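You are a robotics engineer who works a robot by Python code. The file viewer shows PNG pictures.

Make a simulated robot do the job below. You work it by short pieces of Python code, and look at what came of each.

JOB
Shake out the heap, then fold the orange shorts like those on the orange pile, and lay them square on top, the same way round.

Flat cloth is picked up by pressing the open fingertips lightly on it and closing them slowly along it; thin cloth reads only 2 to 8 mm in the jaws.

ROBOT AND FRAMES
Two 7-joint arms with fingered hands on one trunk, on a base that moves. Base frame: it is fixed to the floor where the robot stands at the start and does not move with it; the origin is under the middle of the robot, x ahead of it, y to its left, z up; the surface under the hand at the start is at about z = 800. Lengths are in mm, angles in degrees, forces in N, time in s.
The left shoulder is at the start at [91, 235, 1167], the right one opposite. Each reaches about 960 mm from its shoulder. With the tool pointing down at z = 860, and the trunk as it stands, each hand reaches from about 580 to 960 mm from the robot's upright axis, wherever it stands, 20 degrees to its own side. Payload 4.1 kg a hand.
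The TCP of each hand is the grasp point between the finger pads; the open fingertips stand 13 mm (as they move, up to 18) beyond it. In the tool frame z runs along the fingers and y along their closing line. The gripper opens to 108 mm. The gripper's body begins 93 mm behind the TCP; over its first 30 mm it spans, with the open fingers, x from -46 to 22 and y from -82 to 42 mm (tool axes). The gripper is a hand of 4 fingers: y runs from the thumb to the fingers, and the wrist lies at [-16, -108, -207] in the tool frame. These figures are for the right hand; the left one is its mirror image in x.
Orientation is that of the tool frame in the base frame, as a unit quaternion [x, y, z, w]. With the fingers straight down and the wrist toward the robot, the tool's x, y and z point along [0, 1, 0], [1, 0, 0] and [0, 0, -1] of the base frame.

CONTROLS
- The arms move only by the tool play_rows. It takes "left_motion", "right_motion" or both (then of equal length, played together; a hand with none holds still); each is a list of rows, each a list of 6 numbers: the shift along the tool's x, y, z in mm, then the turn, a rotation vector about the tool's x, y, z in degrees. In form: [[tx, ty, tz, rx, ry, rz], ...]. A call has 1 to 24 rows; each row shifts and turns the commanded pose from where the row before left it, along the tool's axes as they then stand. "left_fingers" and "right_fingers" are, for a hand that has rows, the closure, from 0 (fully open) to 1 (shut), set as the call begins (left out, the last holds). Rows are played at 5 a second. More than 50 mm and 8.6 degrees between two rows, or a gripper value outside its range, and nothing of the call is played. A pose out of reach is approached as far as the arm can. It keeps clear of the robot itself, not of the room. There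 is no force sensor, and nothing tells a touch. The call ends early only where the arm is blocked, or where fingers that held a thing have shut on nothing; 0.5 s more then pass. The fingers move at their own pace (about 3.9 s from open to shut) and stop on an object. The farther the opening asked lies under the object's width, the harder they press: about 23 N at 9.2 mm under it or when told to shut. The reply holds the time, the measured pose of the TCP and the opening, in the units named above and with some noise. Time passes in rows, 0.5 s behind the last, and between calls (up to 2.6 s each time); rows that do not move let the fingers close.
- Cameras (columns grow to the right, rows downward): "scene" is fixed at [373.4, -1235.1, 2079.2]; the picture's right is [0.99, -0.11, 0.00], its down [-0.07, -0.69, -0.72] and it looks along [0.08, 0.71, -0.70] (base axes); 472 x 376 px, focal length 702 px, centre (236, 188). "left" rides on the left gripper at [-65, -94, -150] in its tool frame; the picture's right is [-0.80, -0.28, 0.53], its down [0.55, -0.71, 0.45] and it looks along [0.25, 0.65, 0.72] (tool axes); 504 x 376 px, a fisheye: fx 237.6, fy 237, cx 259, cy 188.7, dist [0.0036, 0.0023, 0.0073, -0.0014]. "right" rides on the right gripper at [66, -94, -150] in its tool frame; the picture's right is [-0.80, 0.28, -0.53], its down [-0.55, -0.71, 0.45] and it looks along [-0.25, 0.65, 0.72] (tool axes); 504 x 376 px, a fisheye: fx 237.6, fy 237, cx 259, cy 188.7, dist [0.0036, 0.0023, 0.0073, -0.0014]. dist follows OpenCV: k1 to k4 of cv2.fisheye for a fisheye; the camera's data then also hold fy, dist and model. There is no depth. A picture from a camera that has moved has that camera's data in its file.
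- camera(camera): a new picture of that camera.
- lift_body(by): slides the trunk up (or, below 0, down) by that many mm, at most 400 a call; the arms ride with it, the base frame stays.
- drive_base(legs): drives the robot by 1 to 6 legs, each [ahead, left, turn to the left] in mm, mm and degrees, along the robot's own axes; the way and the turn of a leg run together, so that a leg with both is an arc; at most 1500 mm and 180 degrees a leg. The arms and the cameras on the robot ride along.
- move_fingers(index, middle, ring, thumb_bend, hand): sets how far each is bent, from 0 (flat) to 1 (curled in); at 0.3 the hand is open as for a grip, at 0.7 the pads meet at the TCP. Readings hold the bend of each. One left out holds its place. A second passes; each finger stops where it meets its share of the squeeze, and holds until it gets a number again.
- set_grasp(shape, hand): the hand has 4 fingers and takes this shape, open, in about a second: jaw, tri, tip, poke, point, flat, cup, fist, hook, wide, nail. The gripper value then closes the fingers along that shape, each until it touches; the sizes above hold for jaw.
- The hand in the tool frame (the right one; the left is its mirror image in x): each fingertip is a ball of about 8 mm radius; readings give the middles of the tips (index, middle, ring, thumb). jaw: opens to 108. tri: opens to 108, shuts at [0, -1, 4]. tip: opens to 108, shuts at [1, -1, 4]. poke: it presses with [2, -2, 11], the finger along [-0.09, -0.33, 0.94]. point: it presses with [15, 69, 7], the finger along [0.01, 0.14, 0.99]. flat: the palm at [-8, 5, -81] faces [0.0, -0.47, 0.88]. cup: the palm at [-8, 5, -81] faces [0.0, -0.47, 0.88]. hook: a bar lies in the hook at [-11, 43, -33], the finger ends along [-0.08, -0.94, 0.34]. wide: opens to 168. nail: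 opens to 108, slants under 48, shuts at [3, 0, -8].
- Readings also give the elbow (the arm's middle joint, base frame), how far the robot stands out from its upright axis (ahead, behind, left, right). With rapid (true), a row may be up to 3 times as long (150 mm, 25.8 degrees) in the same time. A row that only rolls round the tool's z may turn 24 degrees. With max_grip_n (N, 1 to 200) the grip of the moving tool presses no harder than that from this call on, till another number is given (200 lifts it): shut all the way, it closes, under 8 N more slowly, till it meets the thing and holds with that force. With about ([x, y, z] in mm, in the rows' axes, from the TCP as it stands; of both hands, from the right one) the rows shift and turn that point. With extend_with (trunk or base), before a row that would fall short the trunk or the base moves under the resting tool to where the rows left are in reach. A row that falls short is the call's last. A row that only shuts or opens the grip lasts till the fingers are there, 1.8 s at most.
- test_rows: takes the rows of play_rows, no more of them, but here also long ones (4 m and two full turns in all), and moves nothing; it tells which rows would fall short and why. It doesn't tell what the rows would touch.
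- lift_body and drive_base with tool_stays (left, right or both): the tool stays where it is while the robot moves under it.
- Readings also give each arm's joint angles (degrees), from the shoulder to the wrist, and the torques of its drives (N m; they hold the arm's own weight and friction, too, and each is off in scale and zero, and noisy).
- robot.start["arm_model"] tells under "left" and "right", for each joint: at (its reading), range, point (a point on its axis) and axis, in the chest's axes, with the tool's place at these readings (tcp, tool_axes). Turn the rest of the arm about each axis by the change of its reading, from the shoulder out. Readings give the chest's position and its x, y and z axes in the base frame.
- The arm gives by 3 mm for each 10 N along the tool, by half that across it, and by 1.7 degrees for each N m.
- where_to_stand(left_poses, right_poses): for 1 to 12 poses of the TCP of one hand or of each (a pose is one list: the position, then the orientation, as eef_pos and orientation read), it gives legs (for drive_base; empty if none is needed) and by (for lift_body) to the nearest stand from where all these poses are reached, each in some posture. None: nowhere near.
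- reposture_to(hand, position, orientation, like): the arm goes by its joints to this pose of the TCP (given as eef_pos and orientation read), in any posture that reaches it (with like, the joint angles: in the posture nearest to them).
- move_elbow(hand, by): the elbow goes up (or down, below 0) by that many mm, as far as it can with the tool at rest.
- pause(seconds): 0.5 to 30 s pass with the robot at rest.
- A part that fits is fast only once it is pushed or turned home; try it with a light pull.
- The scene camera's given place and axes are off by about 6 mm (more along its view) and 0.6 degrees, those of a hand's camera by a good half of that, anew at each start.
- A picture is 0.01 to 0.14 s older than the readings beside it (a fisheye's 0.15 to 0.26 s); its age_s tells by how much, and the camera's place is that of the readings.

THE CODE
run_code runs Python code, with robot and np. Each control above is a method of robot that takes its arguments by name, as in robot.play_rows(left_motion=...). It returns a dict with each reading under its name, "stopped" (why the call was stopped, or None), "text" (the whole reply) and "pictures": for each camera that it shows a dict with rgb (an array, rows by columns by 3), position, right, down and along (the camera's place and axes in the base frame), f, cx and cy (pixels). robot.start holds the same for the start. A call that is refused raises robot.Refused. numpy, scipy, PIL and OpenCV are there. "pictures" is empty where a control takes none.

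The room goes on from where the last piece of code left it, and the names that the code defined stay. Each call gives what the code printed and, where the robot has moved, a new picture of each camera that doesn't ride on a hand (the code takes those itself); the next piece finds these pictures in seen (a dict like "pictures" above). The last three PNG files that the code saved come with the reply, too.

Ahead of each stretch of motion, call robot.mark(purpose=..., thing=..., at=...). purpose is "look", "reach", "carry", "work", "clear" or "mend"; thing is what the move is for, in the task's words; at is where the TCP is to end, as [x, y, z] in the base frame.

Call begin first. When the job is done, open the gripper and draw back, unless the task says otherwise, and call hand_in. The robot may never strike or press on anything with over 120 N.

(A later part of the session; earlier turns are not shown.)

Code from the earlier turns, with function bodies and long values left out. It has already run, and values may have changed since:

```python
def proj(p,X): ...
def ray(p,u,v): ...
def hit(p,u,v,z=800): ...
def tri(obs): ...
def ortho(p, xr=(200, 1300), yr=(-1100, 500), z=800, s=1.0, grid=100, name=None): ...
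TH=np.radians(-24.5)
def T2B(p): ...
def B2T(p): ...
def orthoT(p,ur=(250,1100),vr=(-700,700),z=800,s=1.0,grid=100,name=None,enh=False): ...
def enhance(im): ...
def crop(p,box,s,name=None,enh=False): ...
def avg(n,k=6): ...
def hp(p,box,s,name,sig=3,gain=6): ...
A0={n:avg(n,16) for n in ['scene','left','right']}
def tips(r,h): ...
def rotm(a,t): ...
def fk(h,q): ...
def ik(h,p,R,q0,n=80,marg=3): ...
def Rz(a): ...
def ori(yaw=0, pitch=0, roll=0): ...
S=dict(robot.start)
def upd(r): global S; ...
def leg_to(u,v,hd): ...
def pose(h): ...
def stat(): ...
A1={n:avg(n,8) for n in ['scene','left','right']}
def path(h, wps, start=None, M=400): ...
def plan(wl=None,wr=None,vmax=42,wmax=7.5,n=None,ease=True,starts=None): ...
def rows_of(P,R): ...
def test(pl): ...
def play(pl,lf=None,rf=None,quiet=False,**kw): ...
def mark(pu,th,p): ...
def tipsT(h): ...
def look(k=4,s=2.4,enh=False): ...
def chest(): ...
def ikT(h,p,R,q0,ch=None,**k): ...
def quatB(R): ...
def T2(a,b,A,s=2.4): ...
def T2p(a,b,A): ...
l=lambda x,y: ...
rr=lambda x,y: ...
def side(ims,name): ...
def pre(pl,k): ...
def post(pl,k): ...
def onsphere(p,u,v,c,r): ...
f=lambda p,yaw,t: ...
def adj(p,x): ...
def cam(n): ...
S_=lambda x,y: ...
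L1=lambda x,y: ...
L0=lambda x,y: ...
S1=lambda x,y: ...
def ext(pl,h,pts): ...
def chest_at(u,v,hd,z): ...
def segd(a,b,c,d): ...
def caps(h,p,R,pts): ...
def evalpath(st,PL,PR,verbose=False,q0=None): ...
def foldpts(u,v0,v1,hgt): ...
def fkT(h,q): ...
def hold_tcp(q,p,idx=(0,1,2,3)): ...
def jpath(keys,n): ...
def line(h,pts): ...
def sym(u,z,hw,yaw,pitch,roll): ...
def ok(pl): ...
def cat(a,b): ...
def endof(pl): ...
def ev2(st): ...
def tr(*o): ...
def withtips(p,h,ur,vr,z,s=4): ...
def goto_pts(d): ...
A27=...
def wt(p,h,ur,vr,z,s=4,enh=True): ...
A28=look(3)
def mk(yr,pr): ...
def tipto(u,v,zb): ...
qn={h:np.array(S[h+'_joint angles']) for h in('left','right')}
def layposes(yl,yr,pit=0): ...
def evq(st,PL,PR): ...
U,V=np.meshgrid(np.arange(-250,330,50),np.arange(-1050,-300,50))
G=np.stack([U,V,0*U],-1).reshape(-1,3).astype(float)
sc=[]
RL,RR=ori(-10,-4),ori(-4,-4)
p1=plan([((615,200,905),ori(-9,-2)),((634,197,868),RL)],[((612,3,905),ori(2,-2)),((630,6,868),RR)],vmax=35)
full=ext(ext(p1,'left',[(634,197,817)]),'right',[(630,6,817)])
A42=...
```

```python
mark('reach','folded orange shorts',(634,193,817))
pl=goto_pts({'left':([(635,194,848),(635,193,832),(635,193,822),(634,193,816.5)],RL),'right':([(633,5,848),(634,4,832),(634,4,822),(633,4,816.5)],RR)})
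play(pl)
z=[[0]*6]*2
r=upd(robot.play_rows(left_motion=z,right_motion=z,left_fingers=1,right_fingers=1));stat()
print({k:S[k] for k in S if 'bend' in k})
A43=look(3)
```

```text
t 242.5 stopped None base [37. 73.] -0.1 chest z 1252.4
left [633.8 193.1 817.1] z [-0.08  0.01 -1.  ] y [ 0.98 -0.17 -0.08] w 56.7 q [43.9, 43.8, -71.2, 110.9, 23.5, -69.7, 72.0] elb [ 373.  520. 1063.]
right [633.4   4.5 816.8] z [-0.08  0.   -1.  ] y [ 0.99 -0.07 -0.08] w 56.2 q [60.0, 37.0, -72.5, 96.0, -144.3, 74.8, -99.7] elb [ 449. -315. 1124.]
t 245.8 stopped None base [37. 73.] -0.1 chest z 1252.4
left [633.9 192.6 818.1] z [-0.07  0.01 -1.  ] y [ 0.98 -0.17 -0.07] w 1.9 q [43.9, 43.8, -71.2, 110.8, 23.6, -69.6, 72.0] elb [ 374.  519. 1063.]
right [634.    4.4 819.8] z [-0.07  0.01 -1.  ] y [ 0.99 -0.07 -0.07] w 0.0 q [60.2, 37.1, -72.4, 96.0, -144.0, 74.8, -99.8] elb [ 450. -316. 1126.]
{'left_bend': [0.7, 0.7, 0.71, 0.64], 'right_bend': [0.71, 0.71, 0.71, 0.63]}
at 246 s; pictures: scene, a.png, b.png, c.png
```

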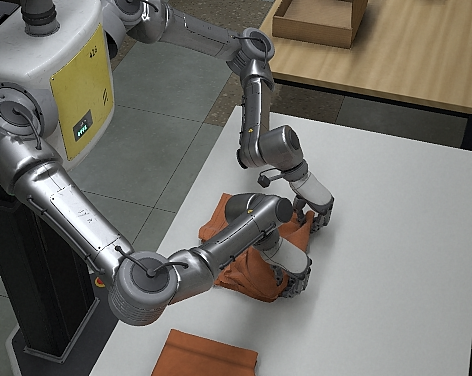

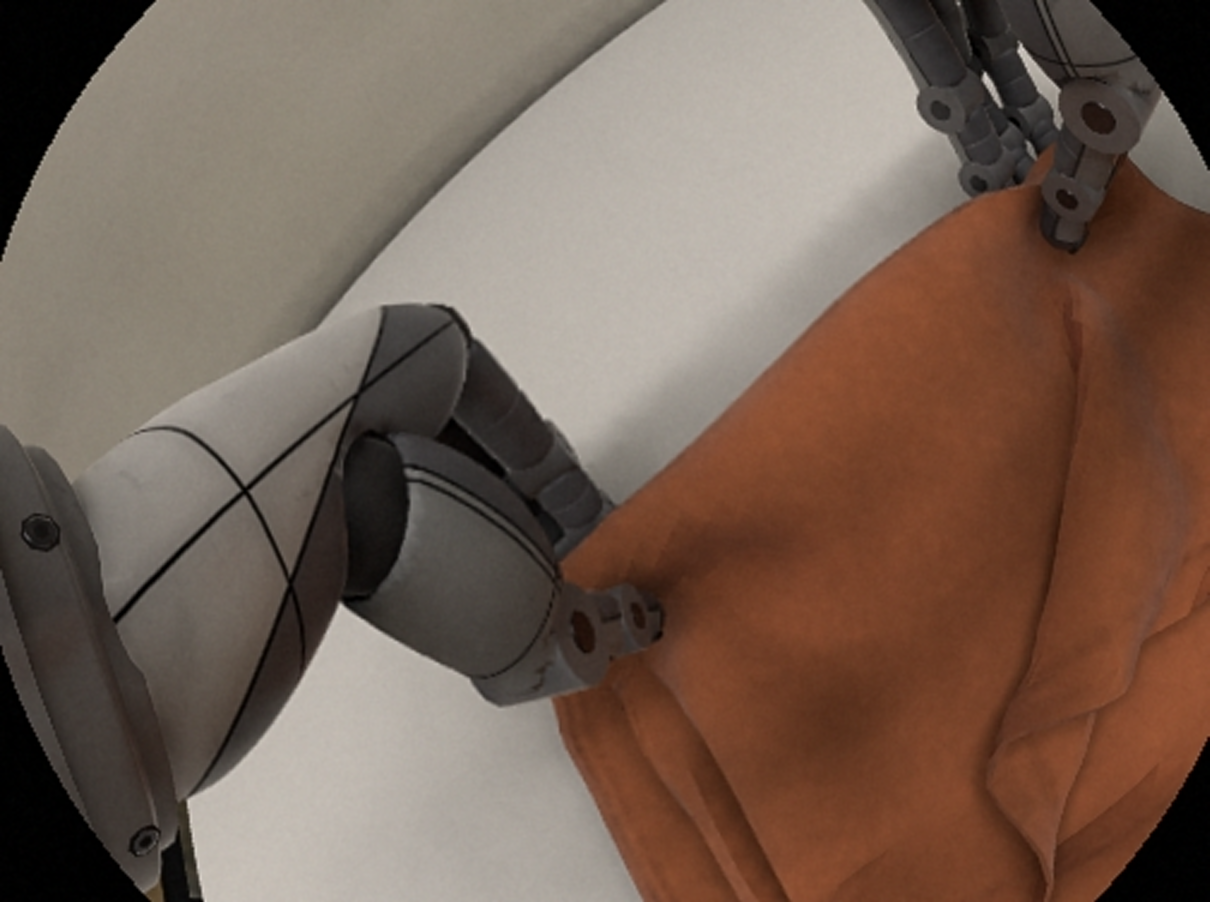

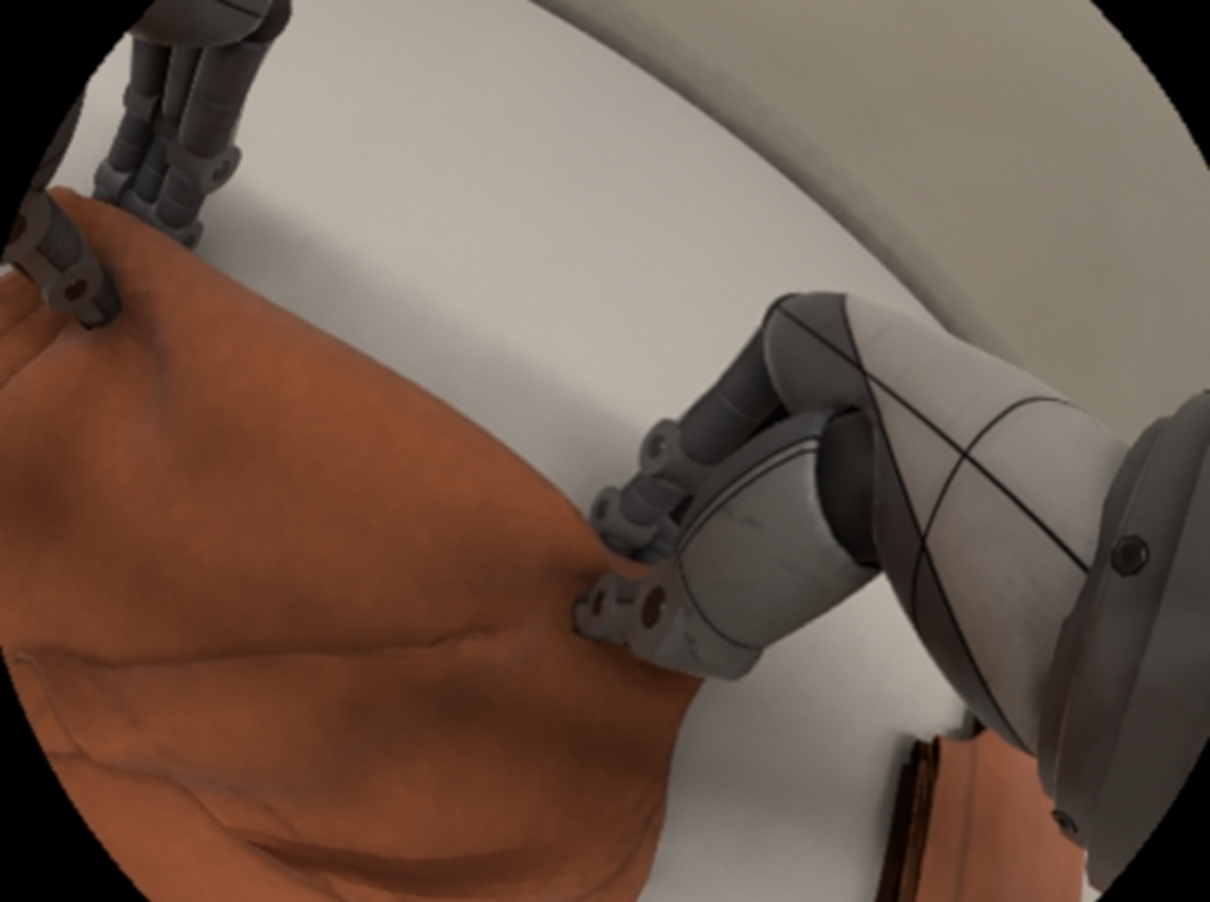

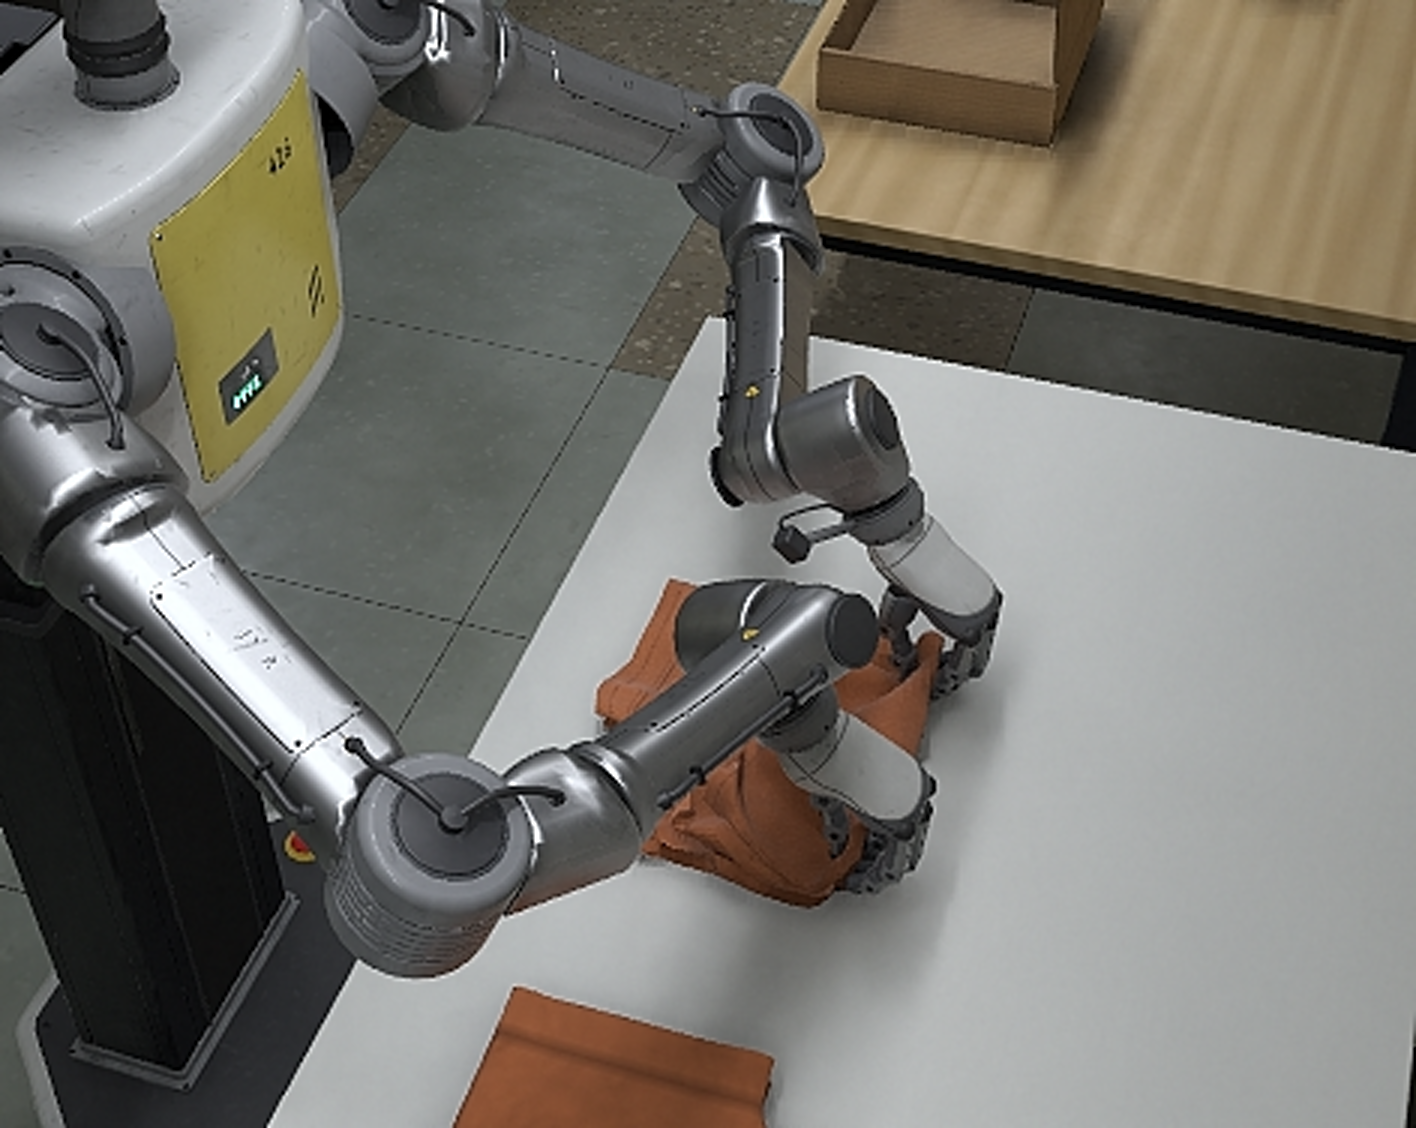

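```python
B=avg('scene',12)
side([orthoT(A42['scene'],(360,700),(-90,270),825,2.0,grid=50),orthoT(B,(360,700),(-90,270),825,2.0,grid=50)],'a.png')
side([orthoT(A43['left'],(420,700),(-90,270),828,2.0,grid=50,enh=True),orthoT(A43['right'],(420,700),(-90,270),828,2.0,grid=50,enh=True)],'b.png')
print(tipsT('left').round(1),tipsT('right').round(1))
```

```text
[[638.3 183.9 814. ]
 [639.8 205.3 811.9]
 [640.1 219.7 817. ]
 [619.5 194.5 816.9]] [[635.5  12.5 815.8]
 [635.1  -4.1 814.7]
 [633.4 -22.6 818.5]
 [615.1   3.9 818.4]]
at 246 s; pictures: a.png, b.png
```

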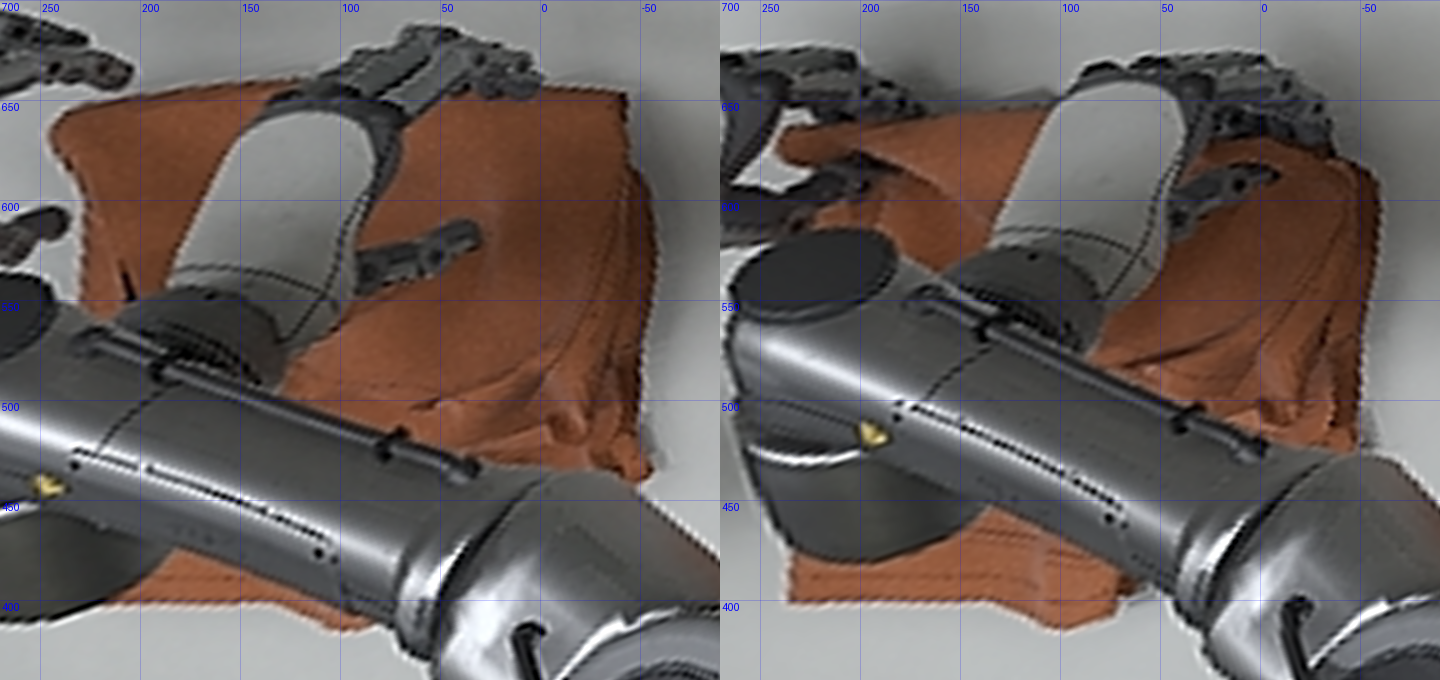

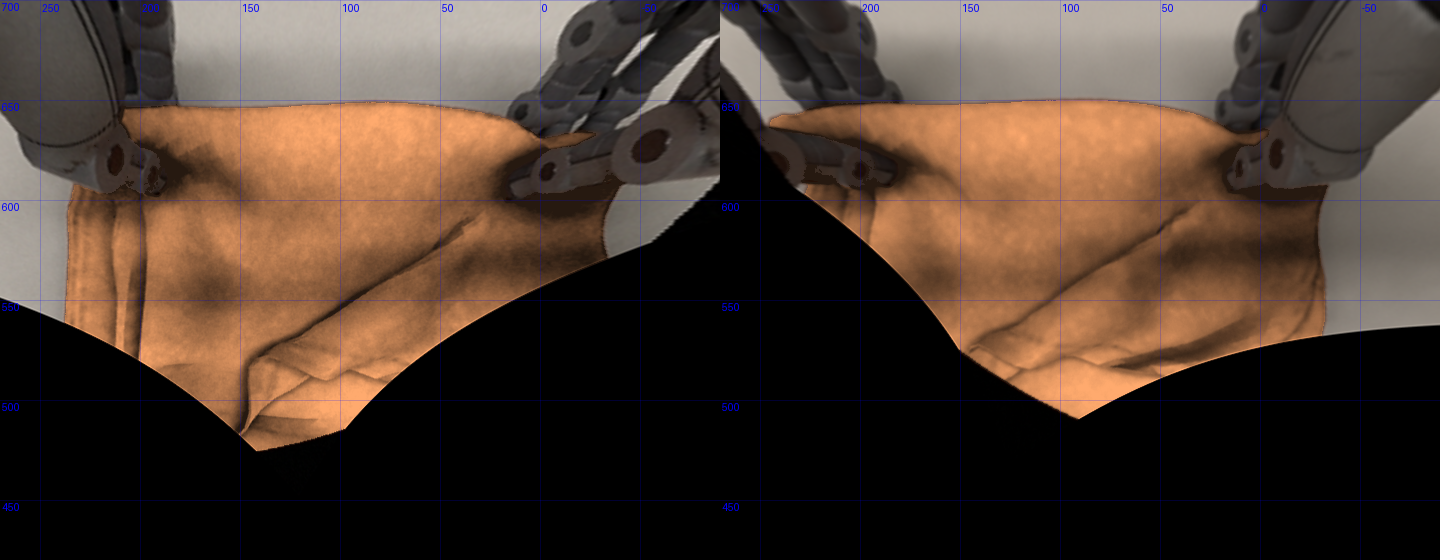

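```python
mark('carry','folded orange shorts',(630,150,985))
pl=plan([((630,192,870),ori(-10,-3)),((635,160,985),ori(-4,0))],[((630,3,870),ori(-4,-3)),((652,-28,985),ori(0,0))],vmax=26)
if ok(pl):
    play(pl)
    A44=look(3)
```

```text
t 248.4 stopped None base [37. 73.] -0.1 chest z 1253.0
left [634.9 160.7 983.3] z [ 0. -0. -1.] y [ 1.   -0.07  0.  ] w 0.8 q [55.9, 44.4, -63.9, 125.3, 32.8, -90.7, 80.6] elb [ 423.  505. 1128.]
right [650.7 -28.3 981.2] z [ 0.  0. -1.] y [ 1. -0.  0.] w 0.0 q [70.3, 49.0, -65.1, 107.6, -132.3, 80.3, -106.1] elb [ 450. -365. 1221.]
at 249 s; pictures: scene, a.png, b.png, c.png
```

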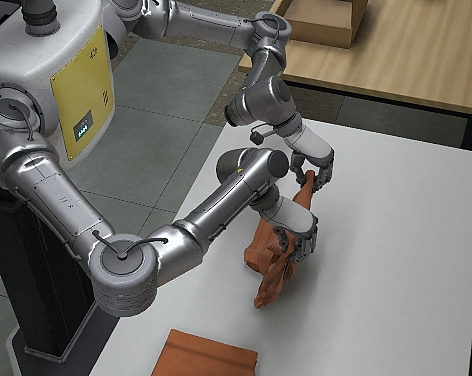

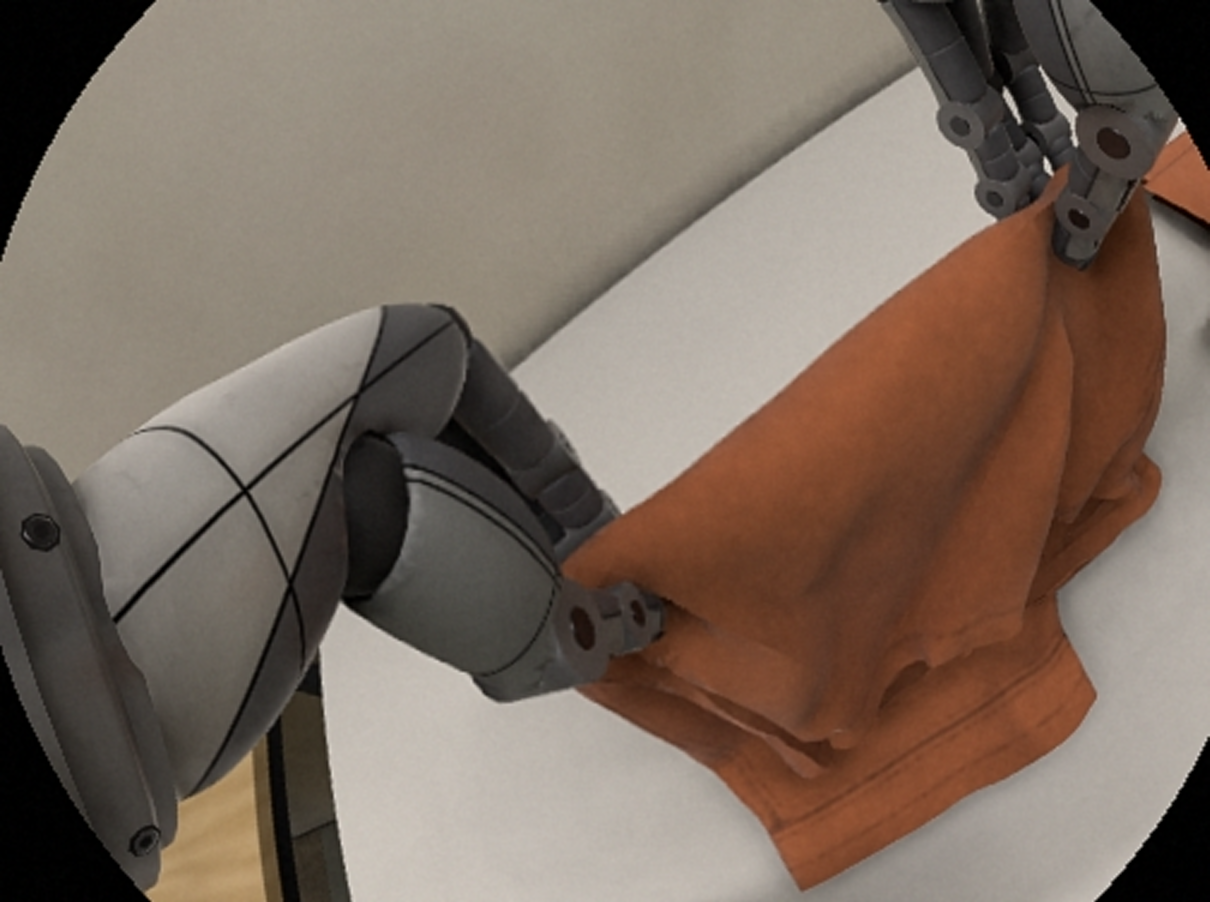

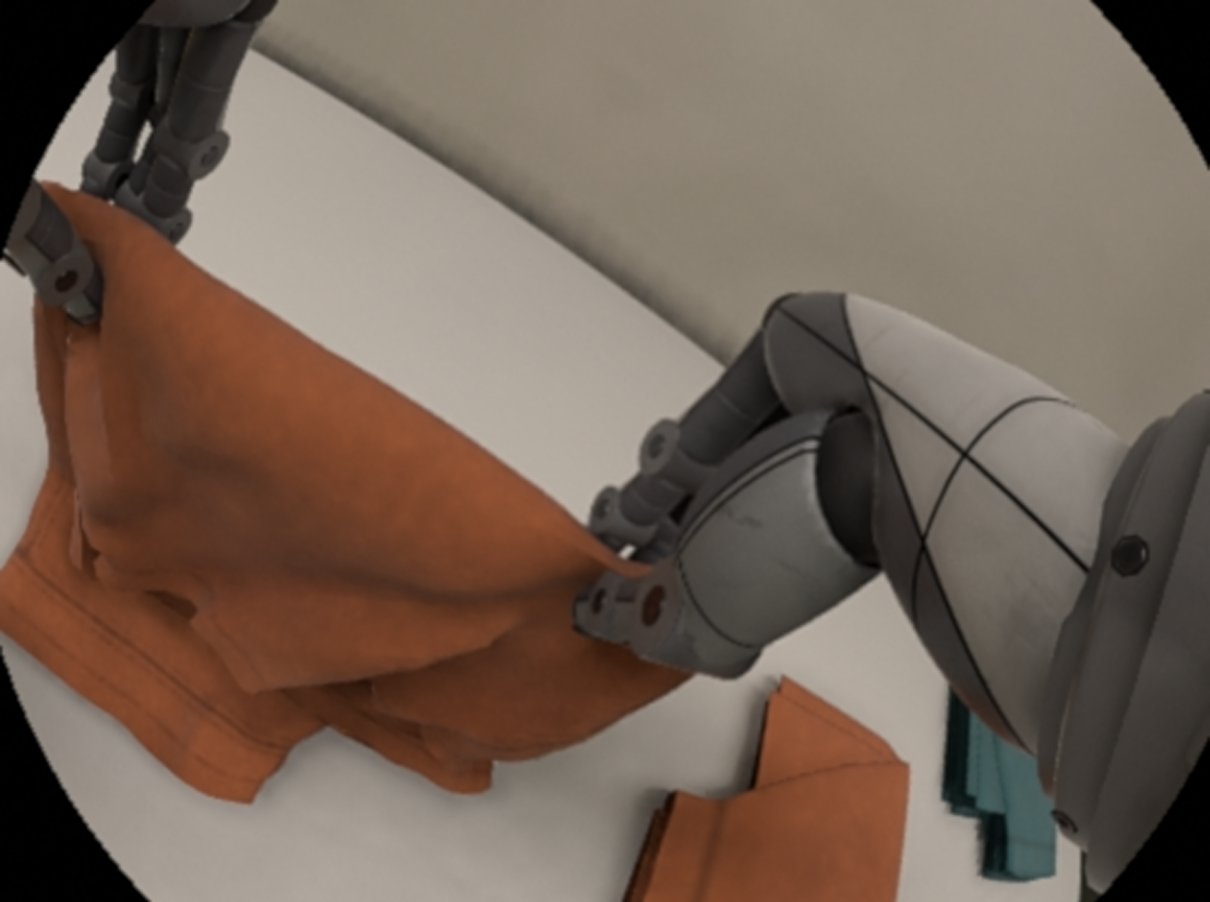

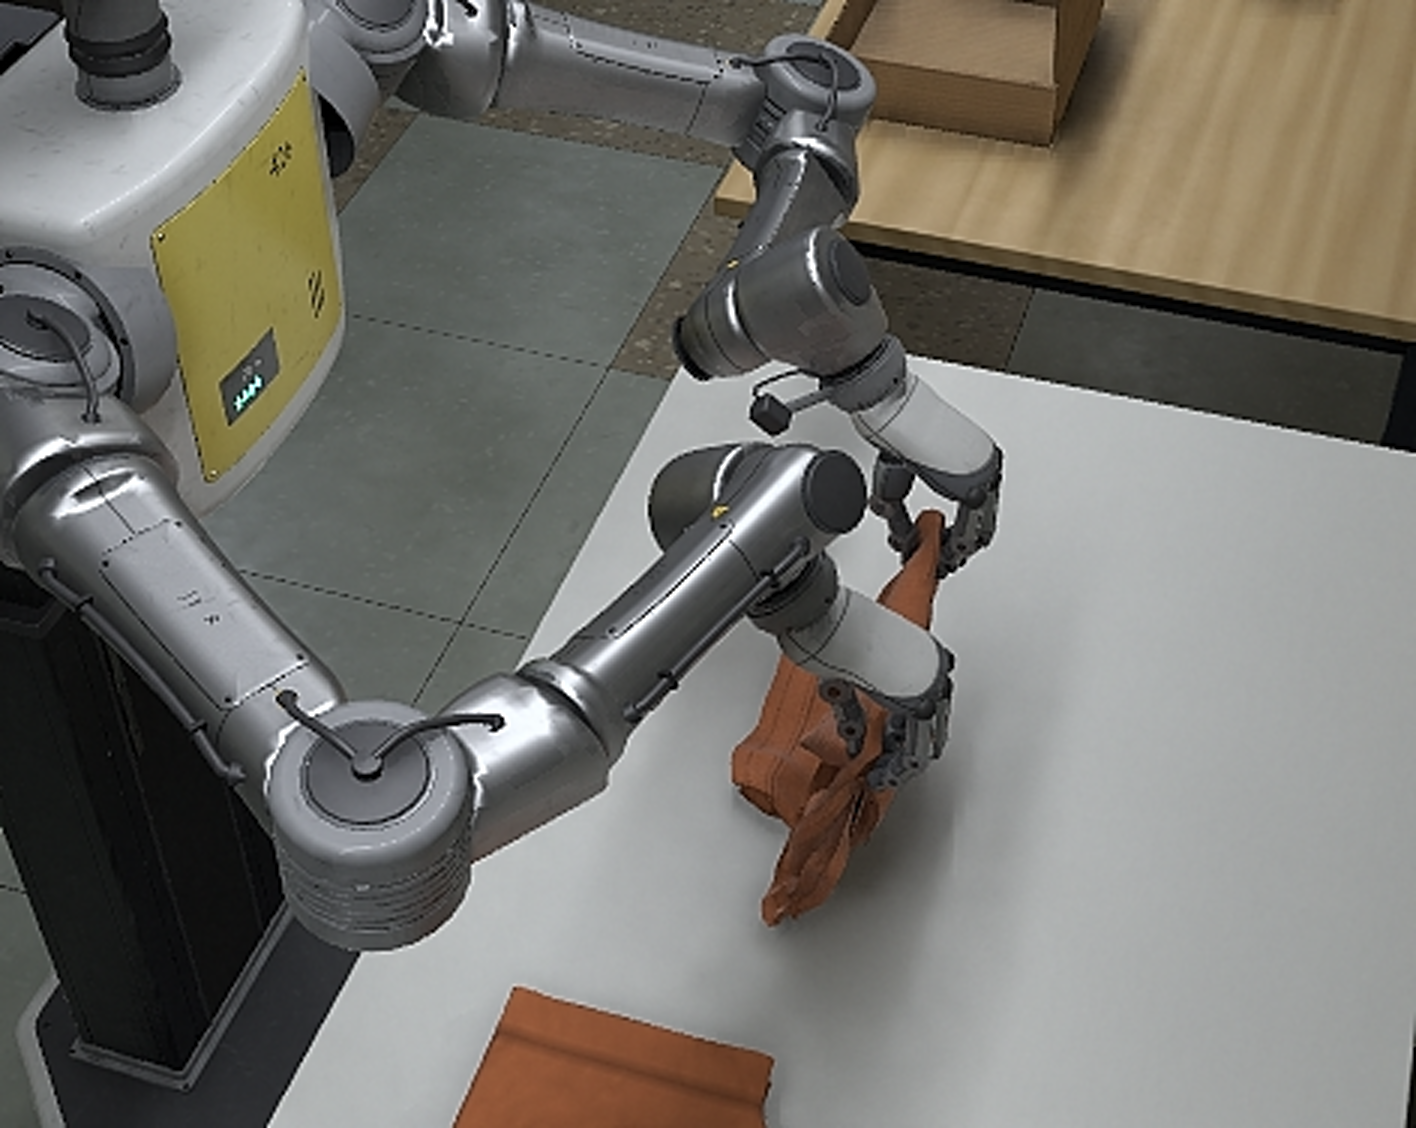

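```python
ST=np.array([70,-685,60.])
def rel2now(p,yaw):
    x,y,h=S['robot x, y, heading'];b=B2T([x,y,0]);hd=h-np.degrees(TH)
    d=Rz(hd-ST[2])@(np.array(p,float)-[ST[0],ST[1],0])
    return d+[b[0],b[1],0],ori(yaw+hd-ST[2])
cl,cr=rel2now((476,-160,1105),76),rel2now((665,-160,1105),74)
print(cl[0].round(),cr[0].round())
pl=plan([((655,105,1075),ori(4)),cl],[((700,-78,1075),ori(6)),cr],vmax=24)
if ok(pl):
    mark('carry','folded orange shorts',cl[0])
    play(pl)
    A45=look(3)
    print(leg_to(*ST))
```

```text
[ 695.  -17. 1105.] [ 789. -181. 1105.]
t 252.2 stopped None base [37. 73.] -0.1 chest z 1252.2
left [ 695.5  -17.5 1104.4] z [ 0.  0. -1.] y [0.96 0.27 0.  ] w 0.8 q [86.2, 20.7, -69.4, 97.1, 51.3, -103.7, 102.7] elb [ 510.  302. 1257.]
right [ 789.  -182.3 1106.4] z [ 0.    0.01 -1.  ] y [0.97 0.24 0.  ] w 0.0 q [73.1, 60.2, -55.6, 76.3, -103.4, 64.3, -161.9] elb [ 415. -417. 1273.]
[-366.4350969734186, -704.8367240137263, 60.1]
at 253 s; pictures: scene, a.png, b.png, c.png
```

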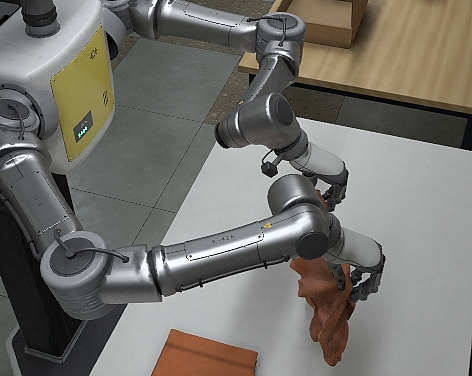

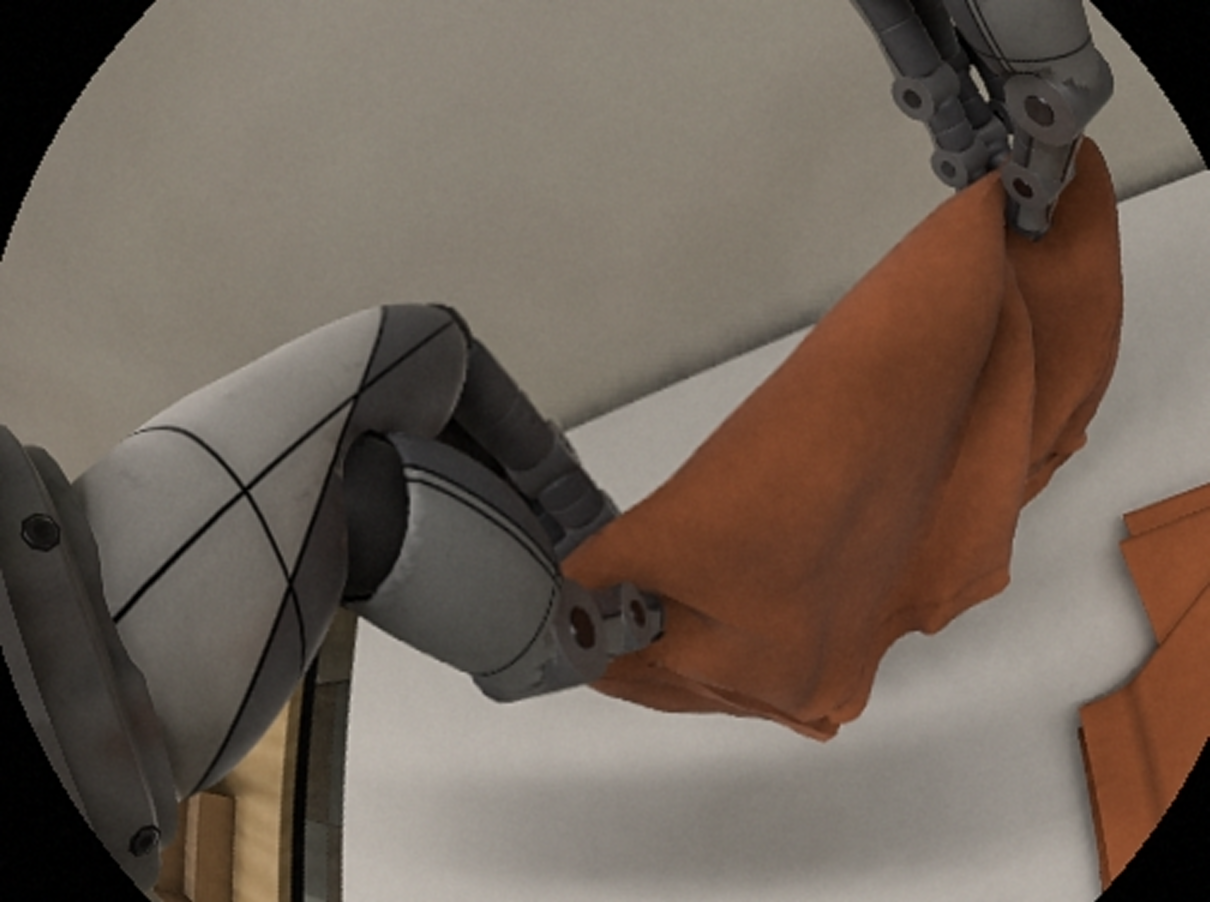

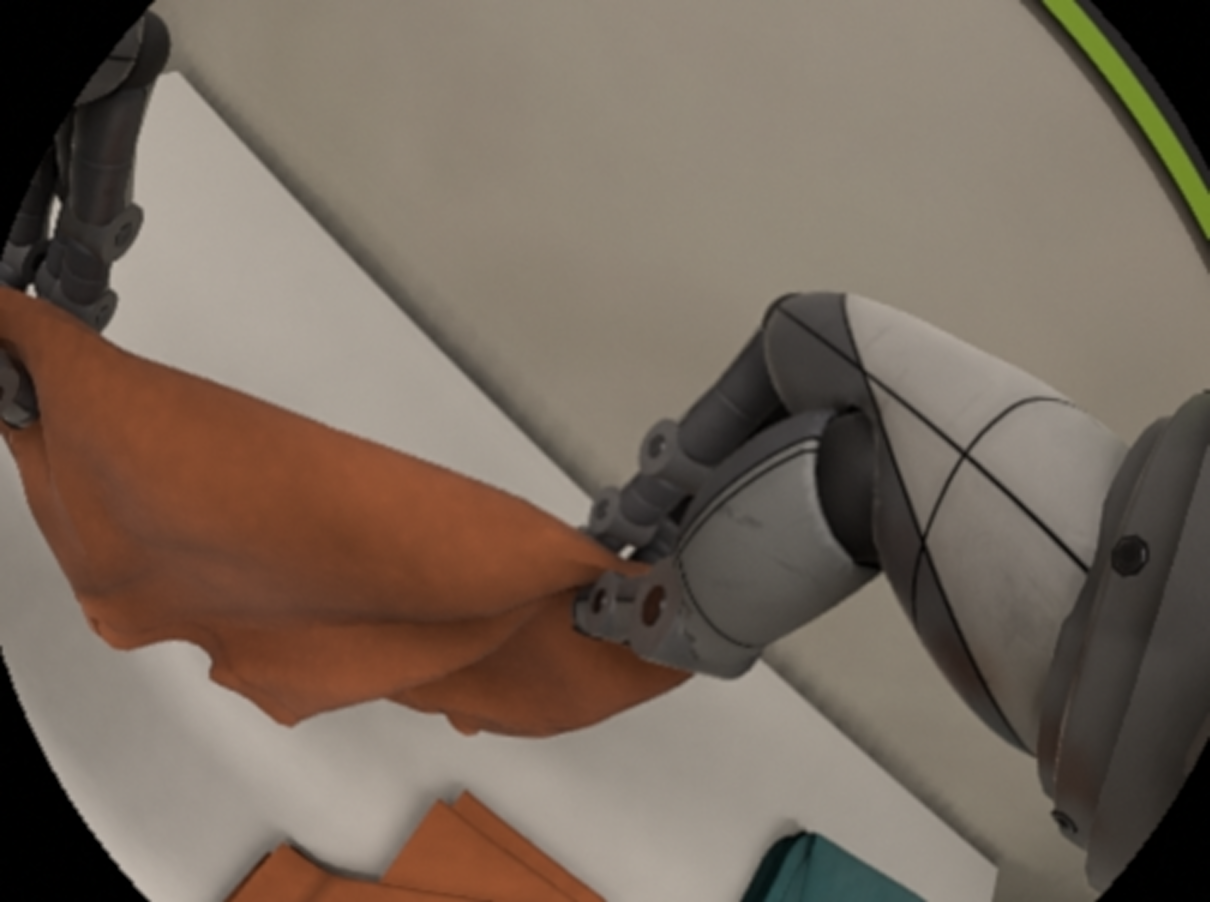

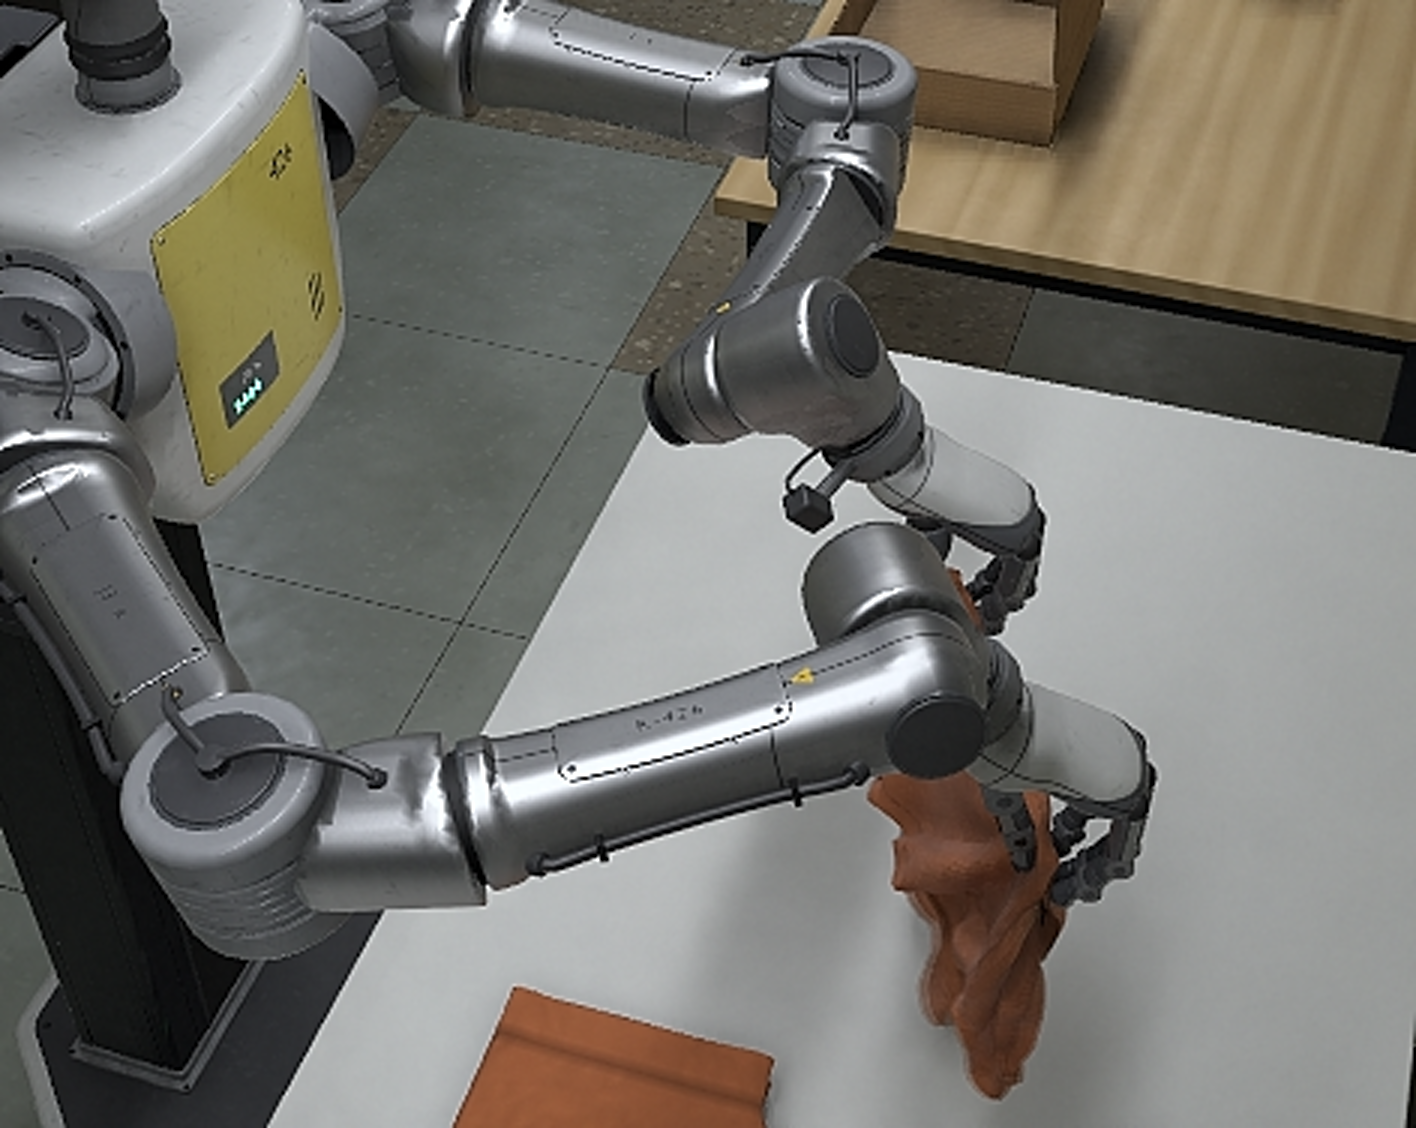

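```python
mark('carry','folded orange shorts',(476,-150,1105))
r=upd(robot.drive_base(legs=[leg_to(70,-675,60)]));stat()
A46=look(3)
```

```text
t 258.3 stopped None base [  69. -677.] 60.4 chest z 1252.2
left [ 471.  -146.7 1104.5] z [-0.  0. -1.] y [0.24 0.97 0.  ] w 0.8 q [86.3, 20.5, -69.3, 96.8, 51.6, -103.9, 102.7] elb [ 104. -151. 1257.]
right [ 659.9 -147.1 1105.9] z [-0.  0. -1.] y [0.27 0.96 0.  ] w 0.0 q [73.1, 60.3, -55.7, 76.5, -103.5, 64.4, -161.7] elb [ 680. -588. 1273.]
at 260 s; pictures: scene, a.png, b.png, c.png
```

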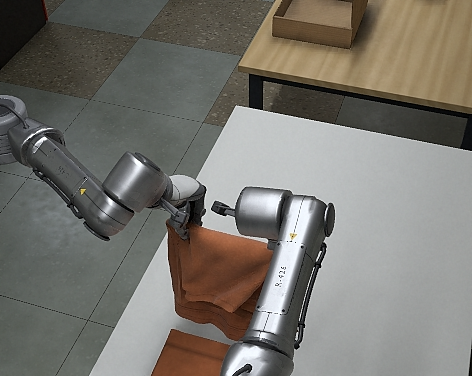

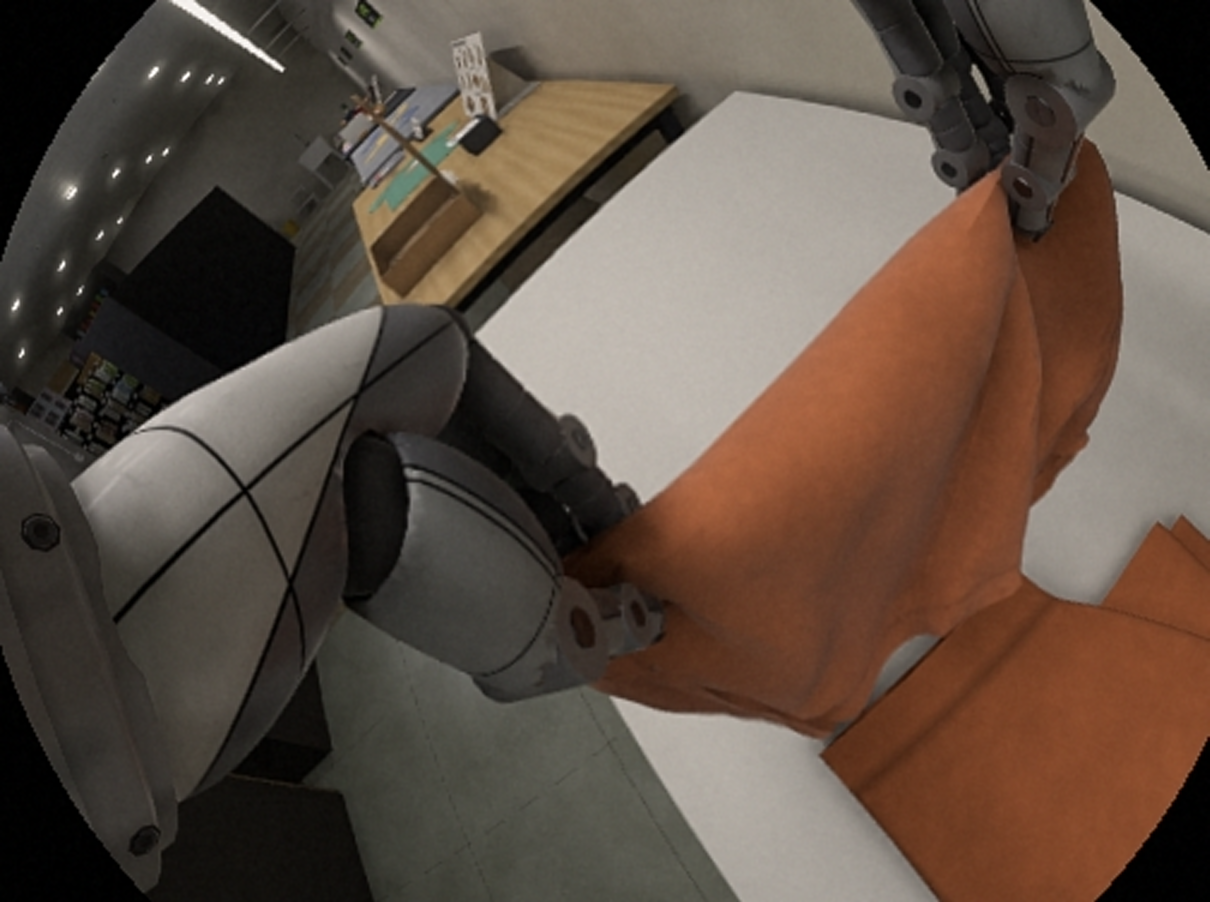

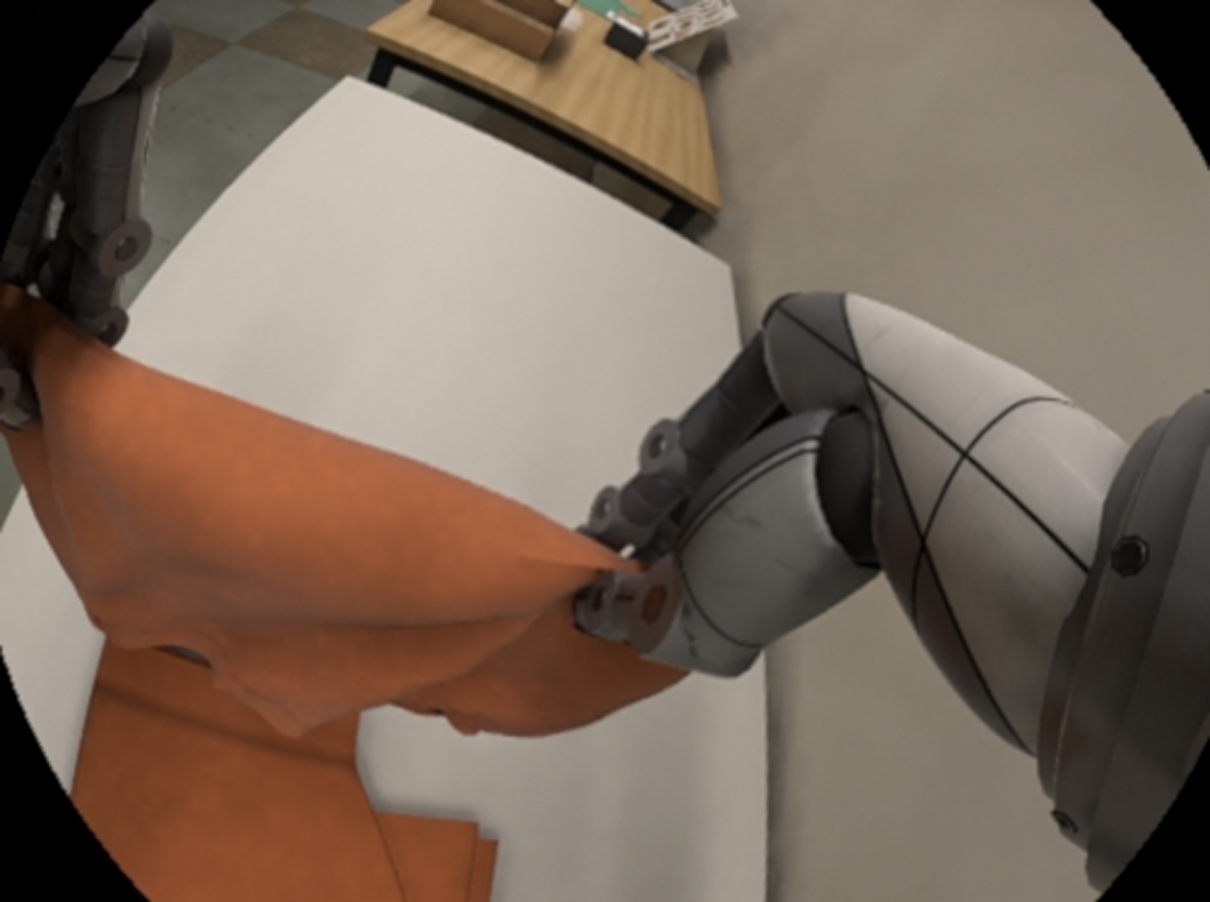

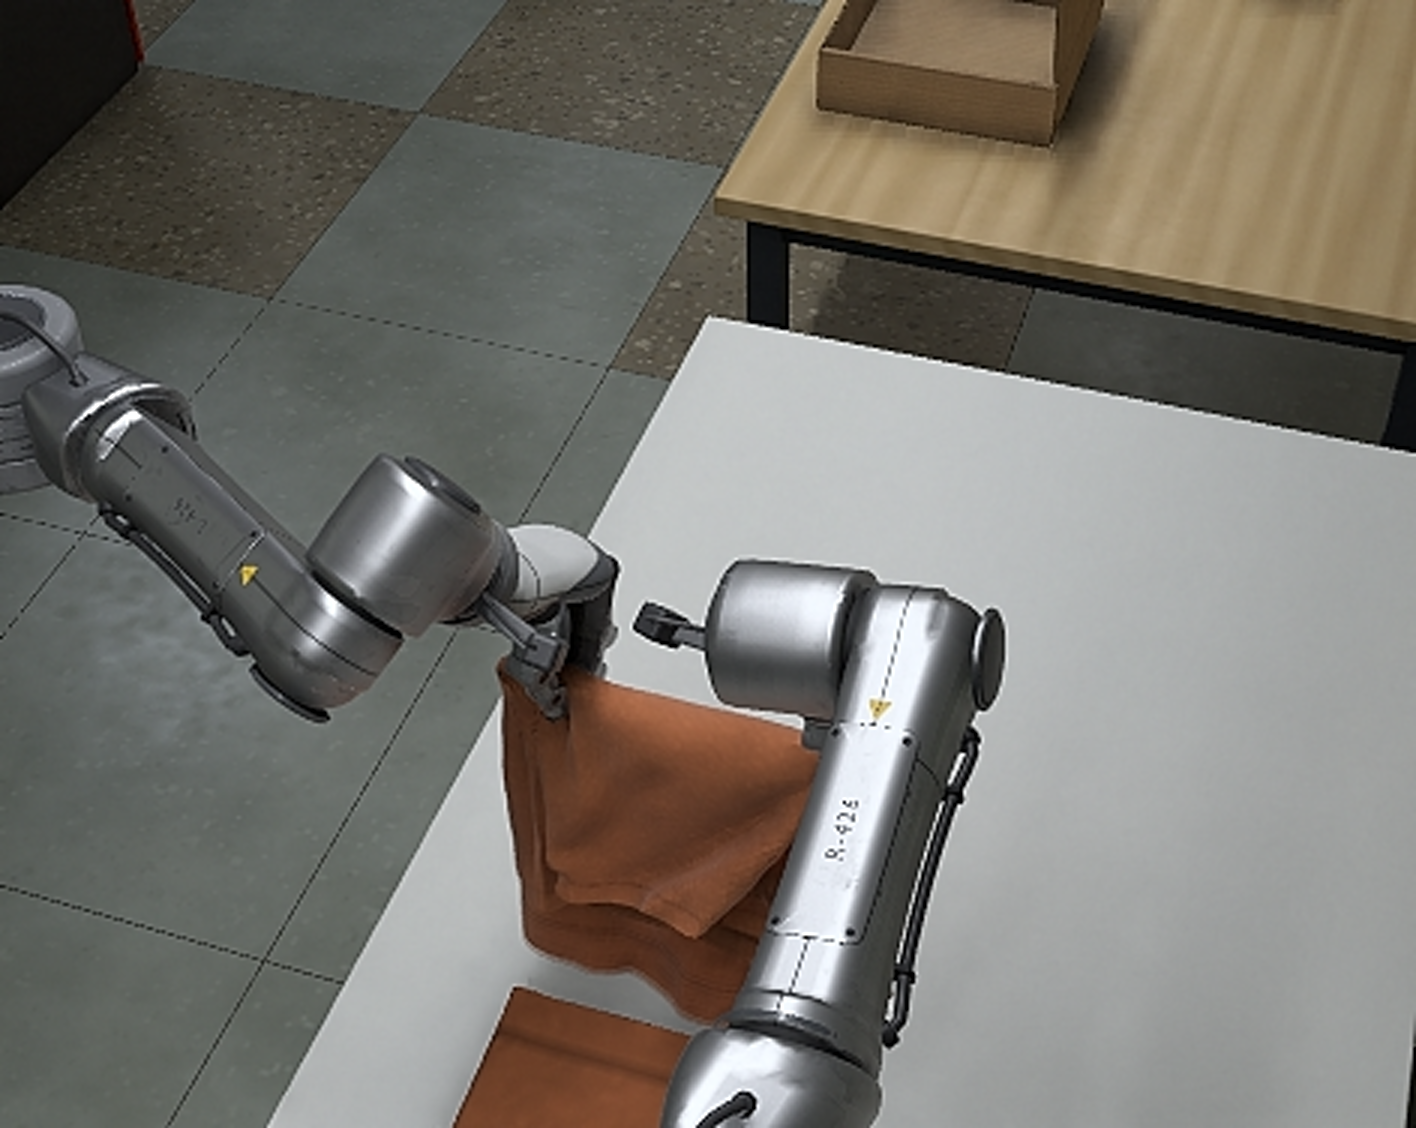

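```python
L_=avg('left',6);R_=avg('right',6);B=avg('scene',6)
side([orthoT(L_,(400,760),(-420,-130),830,2.2,grid=50),orthoT(R_,(400,760),(-420,-130),830,2.2,grid=50)],'a.png')
crop(B,(140,205,290,376),7,'b.png',True)
print('hem corner pile',T2((1158,522),(478,822),A46),T2((1181,515),(498,841),A46))
for n,(x,y) in dict(wn=(513,988),wf=(773,1056)).items():print(n,B2T(hit(B,x/3-.33,y/3-.33,830)).round())
print('near waist corner L',B2T(hit(L_,821/2.4-.3,755/2.4-.3,830)).round())
print('flare tip',T2((1020,572),(297,735),A46),'inner',T2((845,720),(115,645),A46),'outer',T2((1088,436),(470,733),A46))
print(B2T(B['position']).round())
```

```text
hem corner pile (array([ 715., -258.,  839.]), array([4.9, 4.9])) (array([ 732., -270.,  837.]), array([4.2, 4.2]))
wn [ 432. -193.  830.]
wf [ 622. -190.  830.]
near waist corner L [ 430. -197.  830.]
flare tip (array([ 577., -220., 1005.]), array([3., 3.])) inner (array([ 474., -204.,  947.]), array([1.1, 1.1])) outer (array([ 655., -203.,  989.]), array([4.1, 4.1]))
[ 852. -962. 2066.]
at 260 s; pictures: a.png, b.png
```

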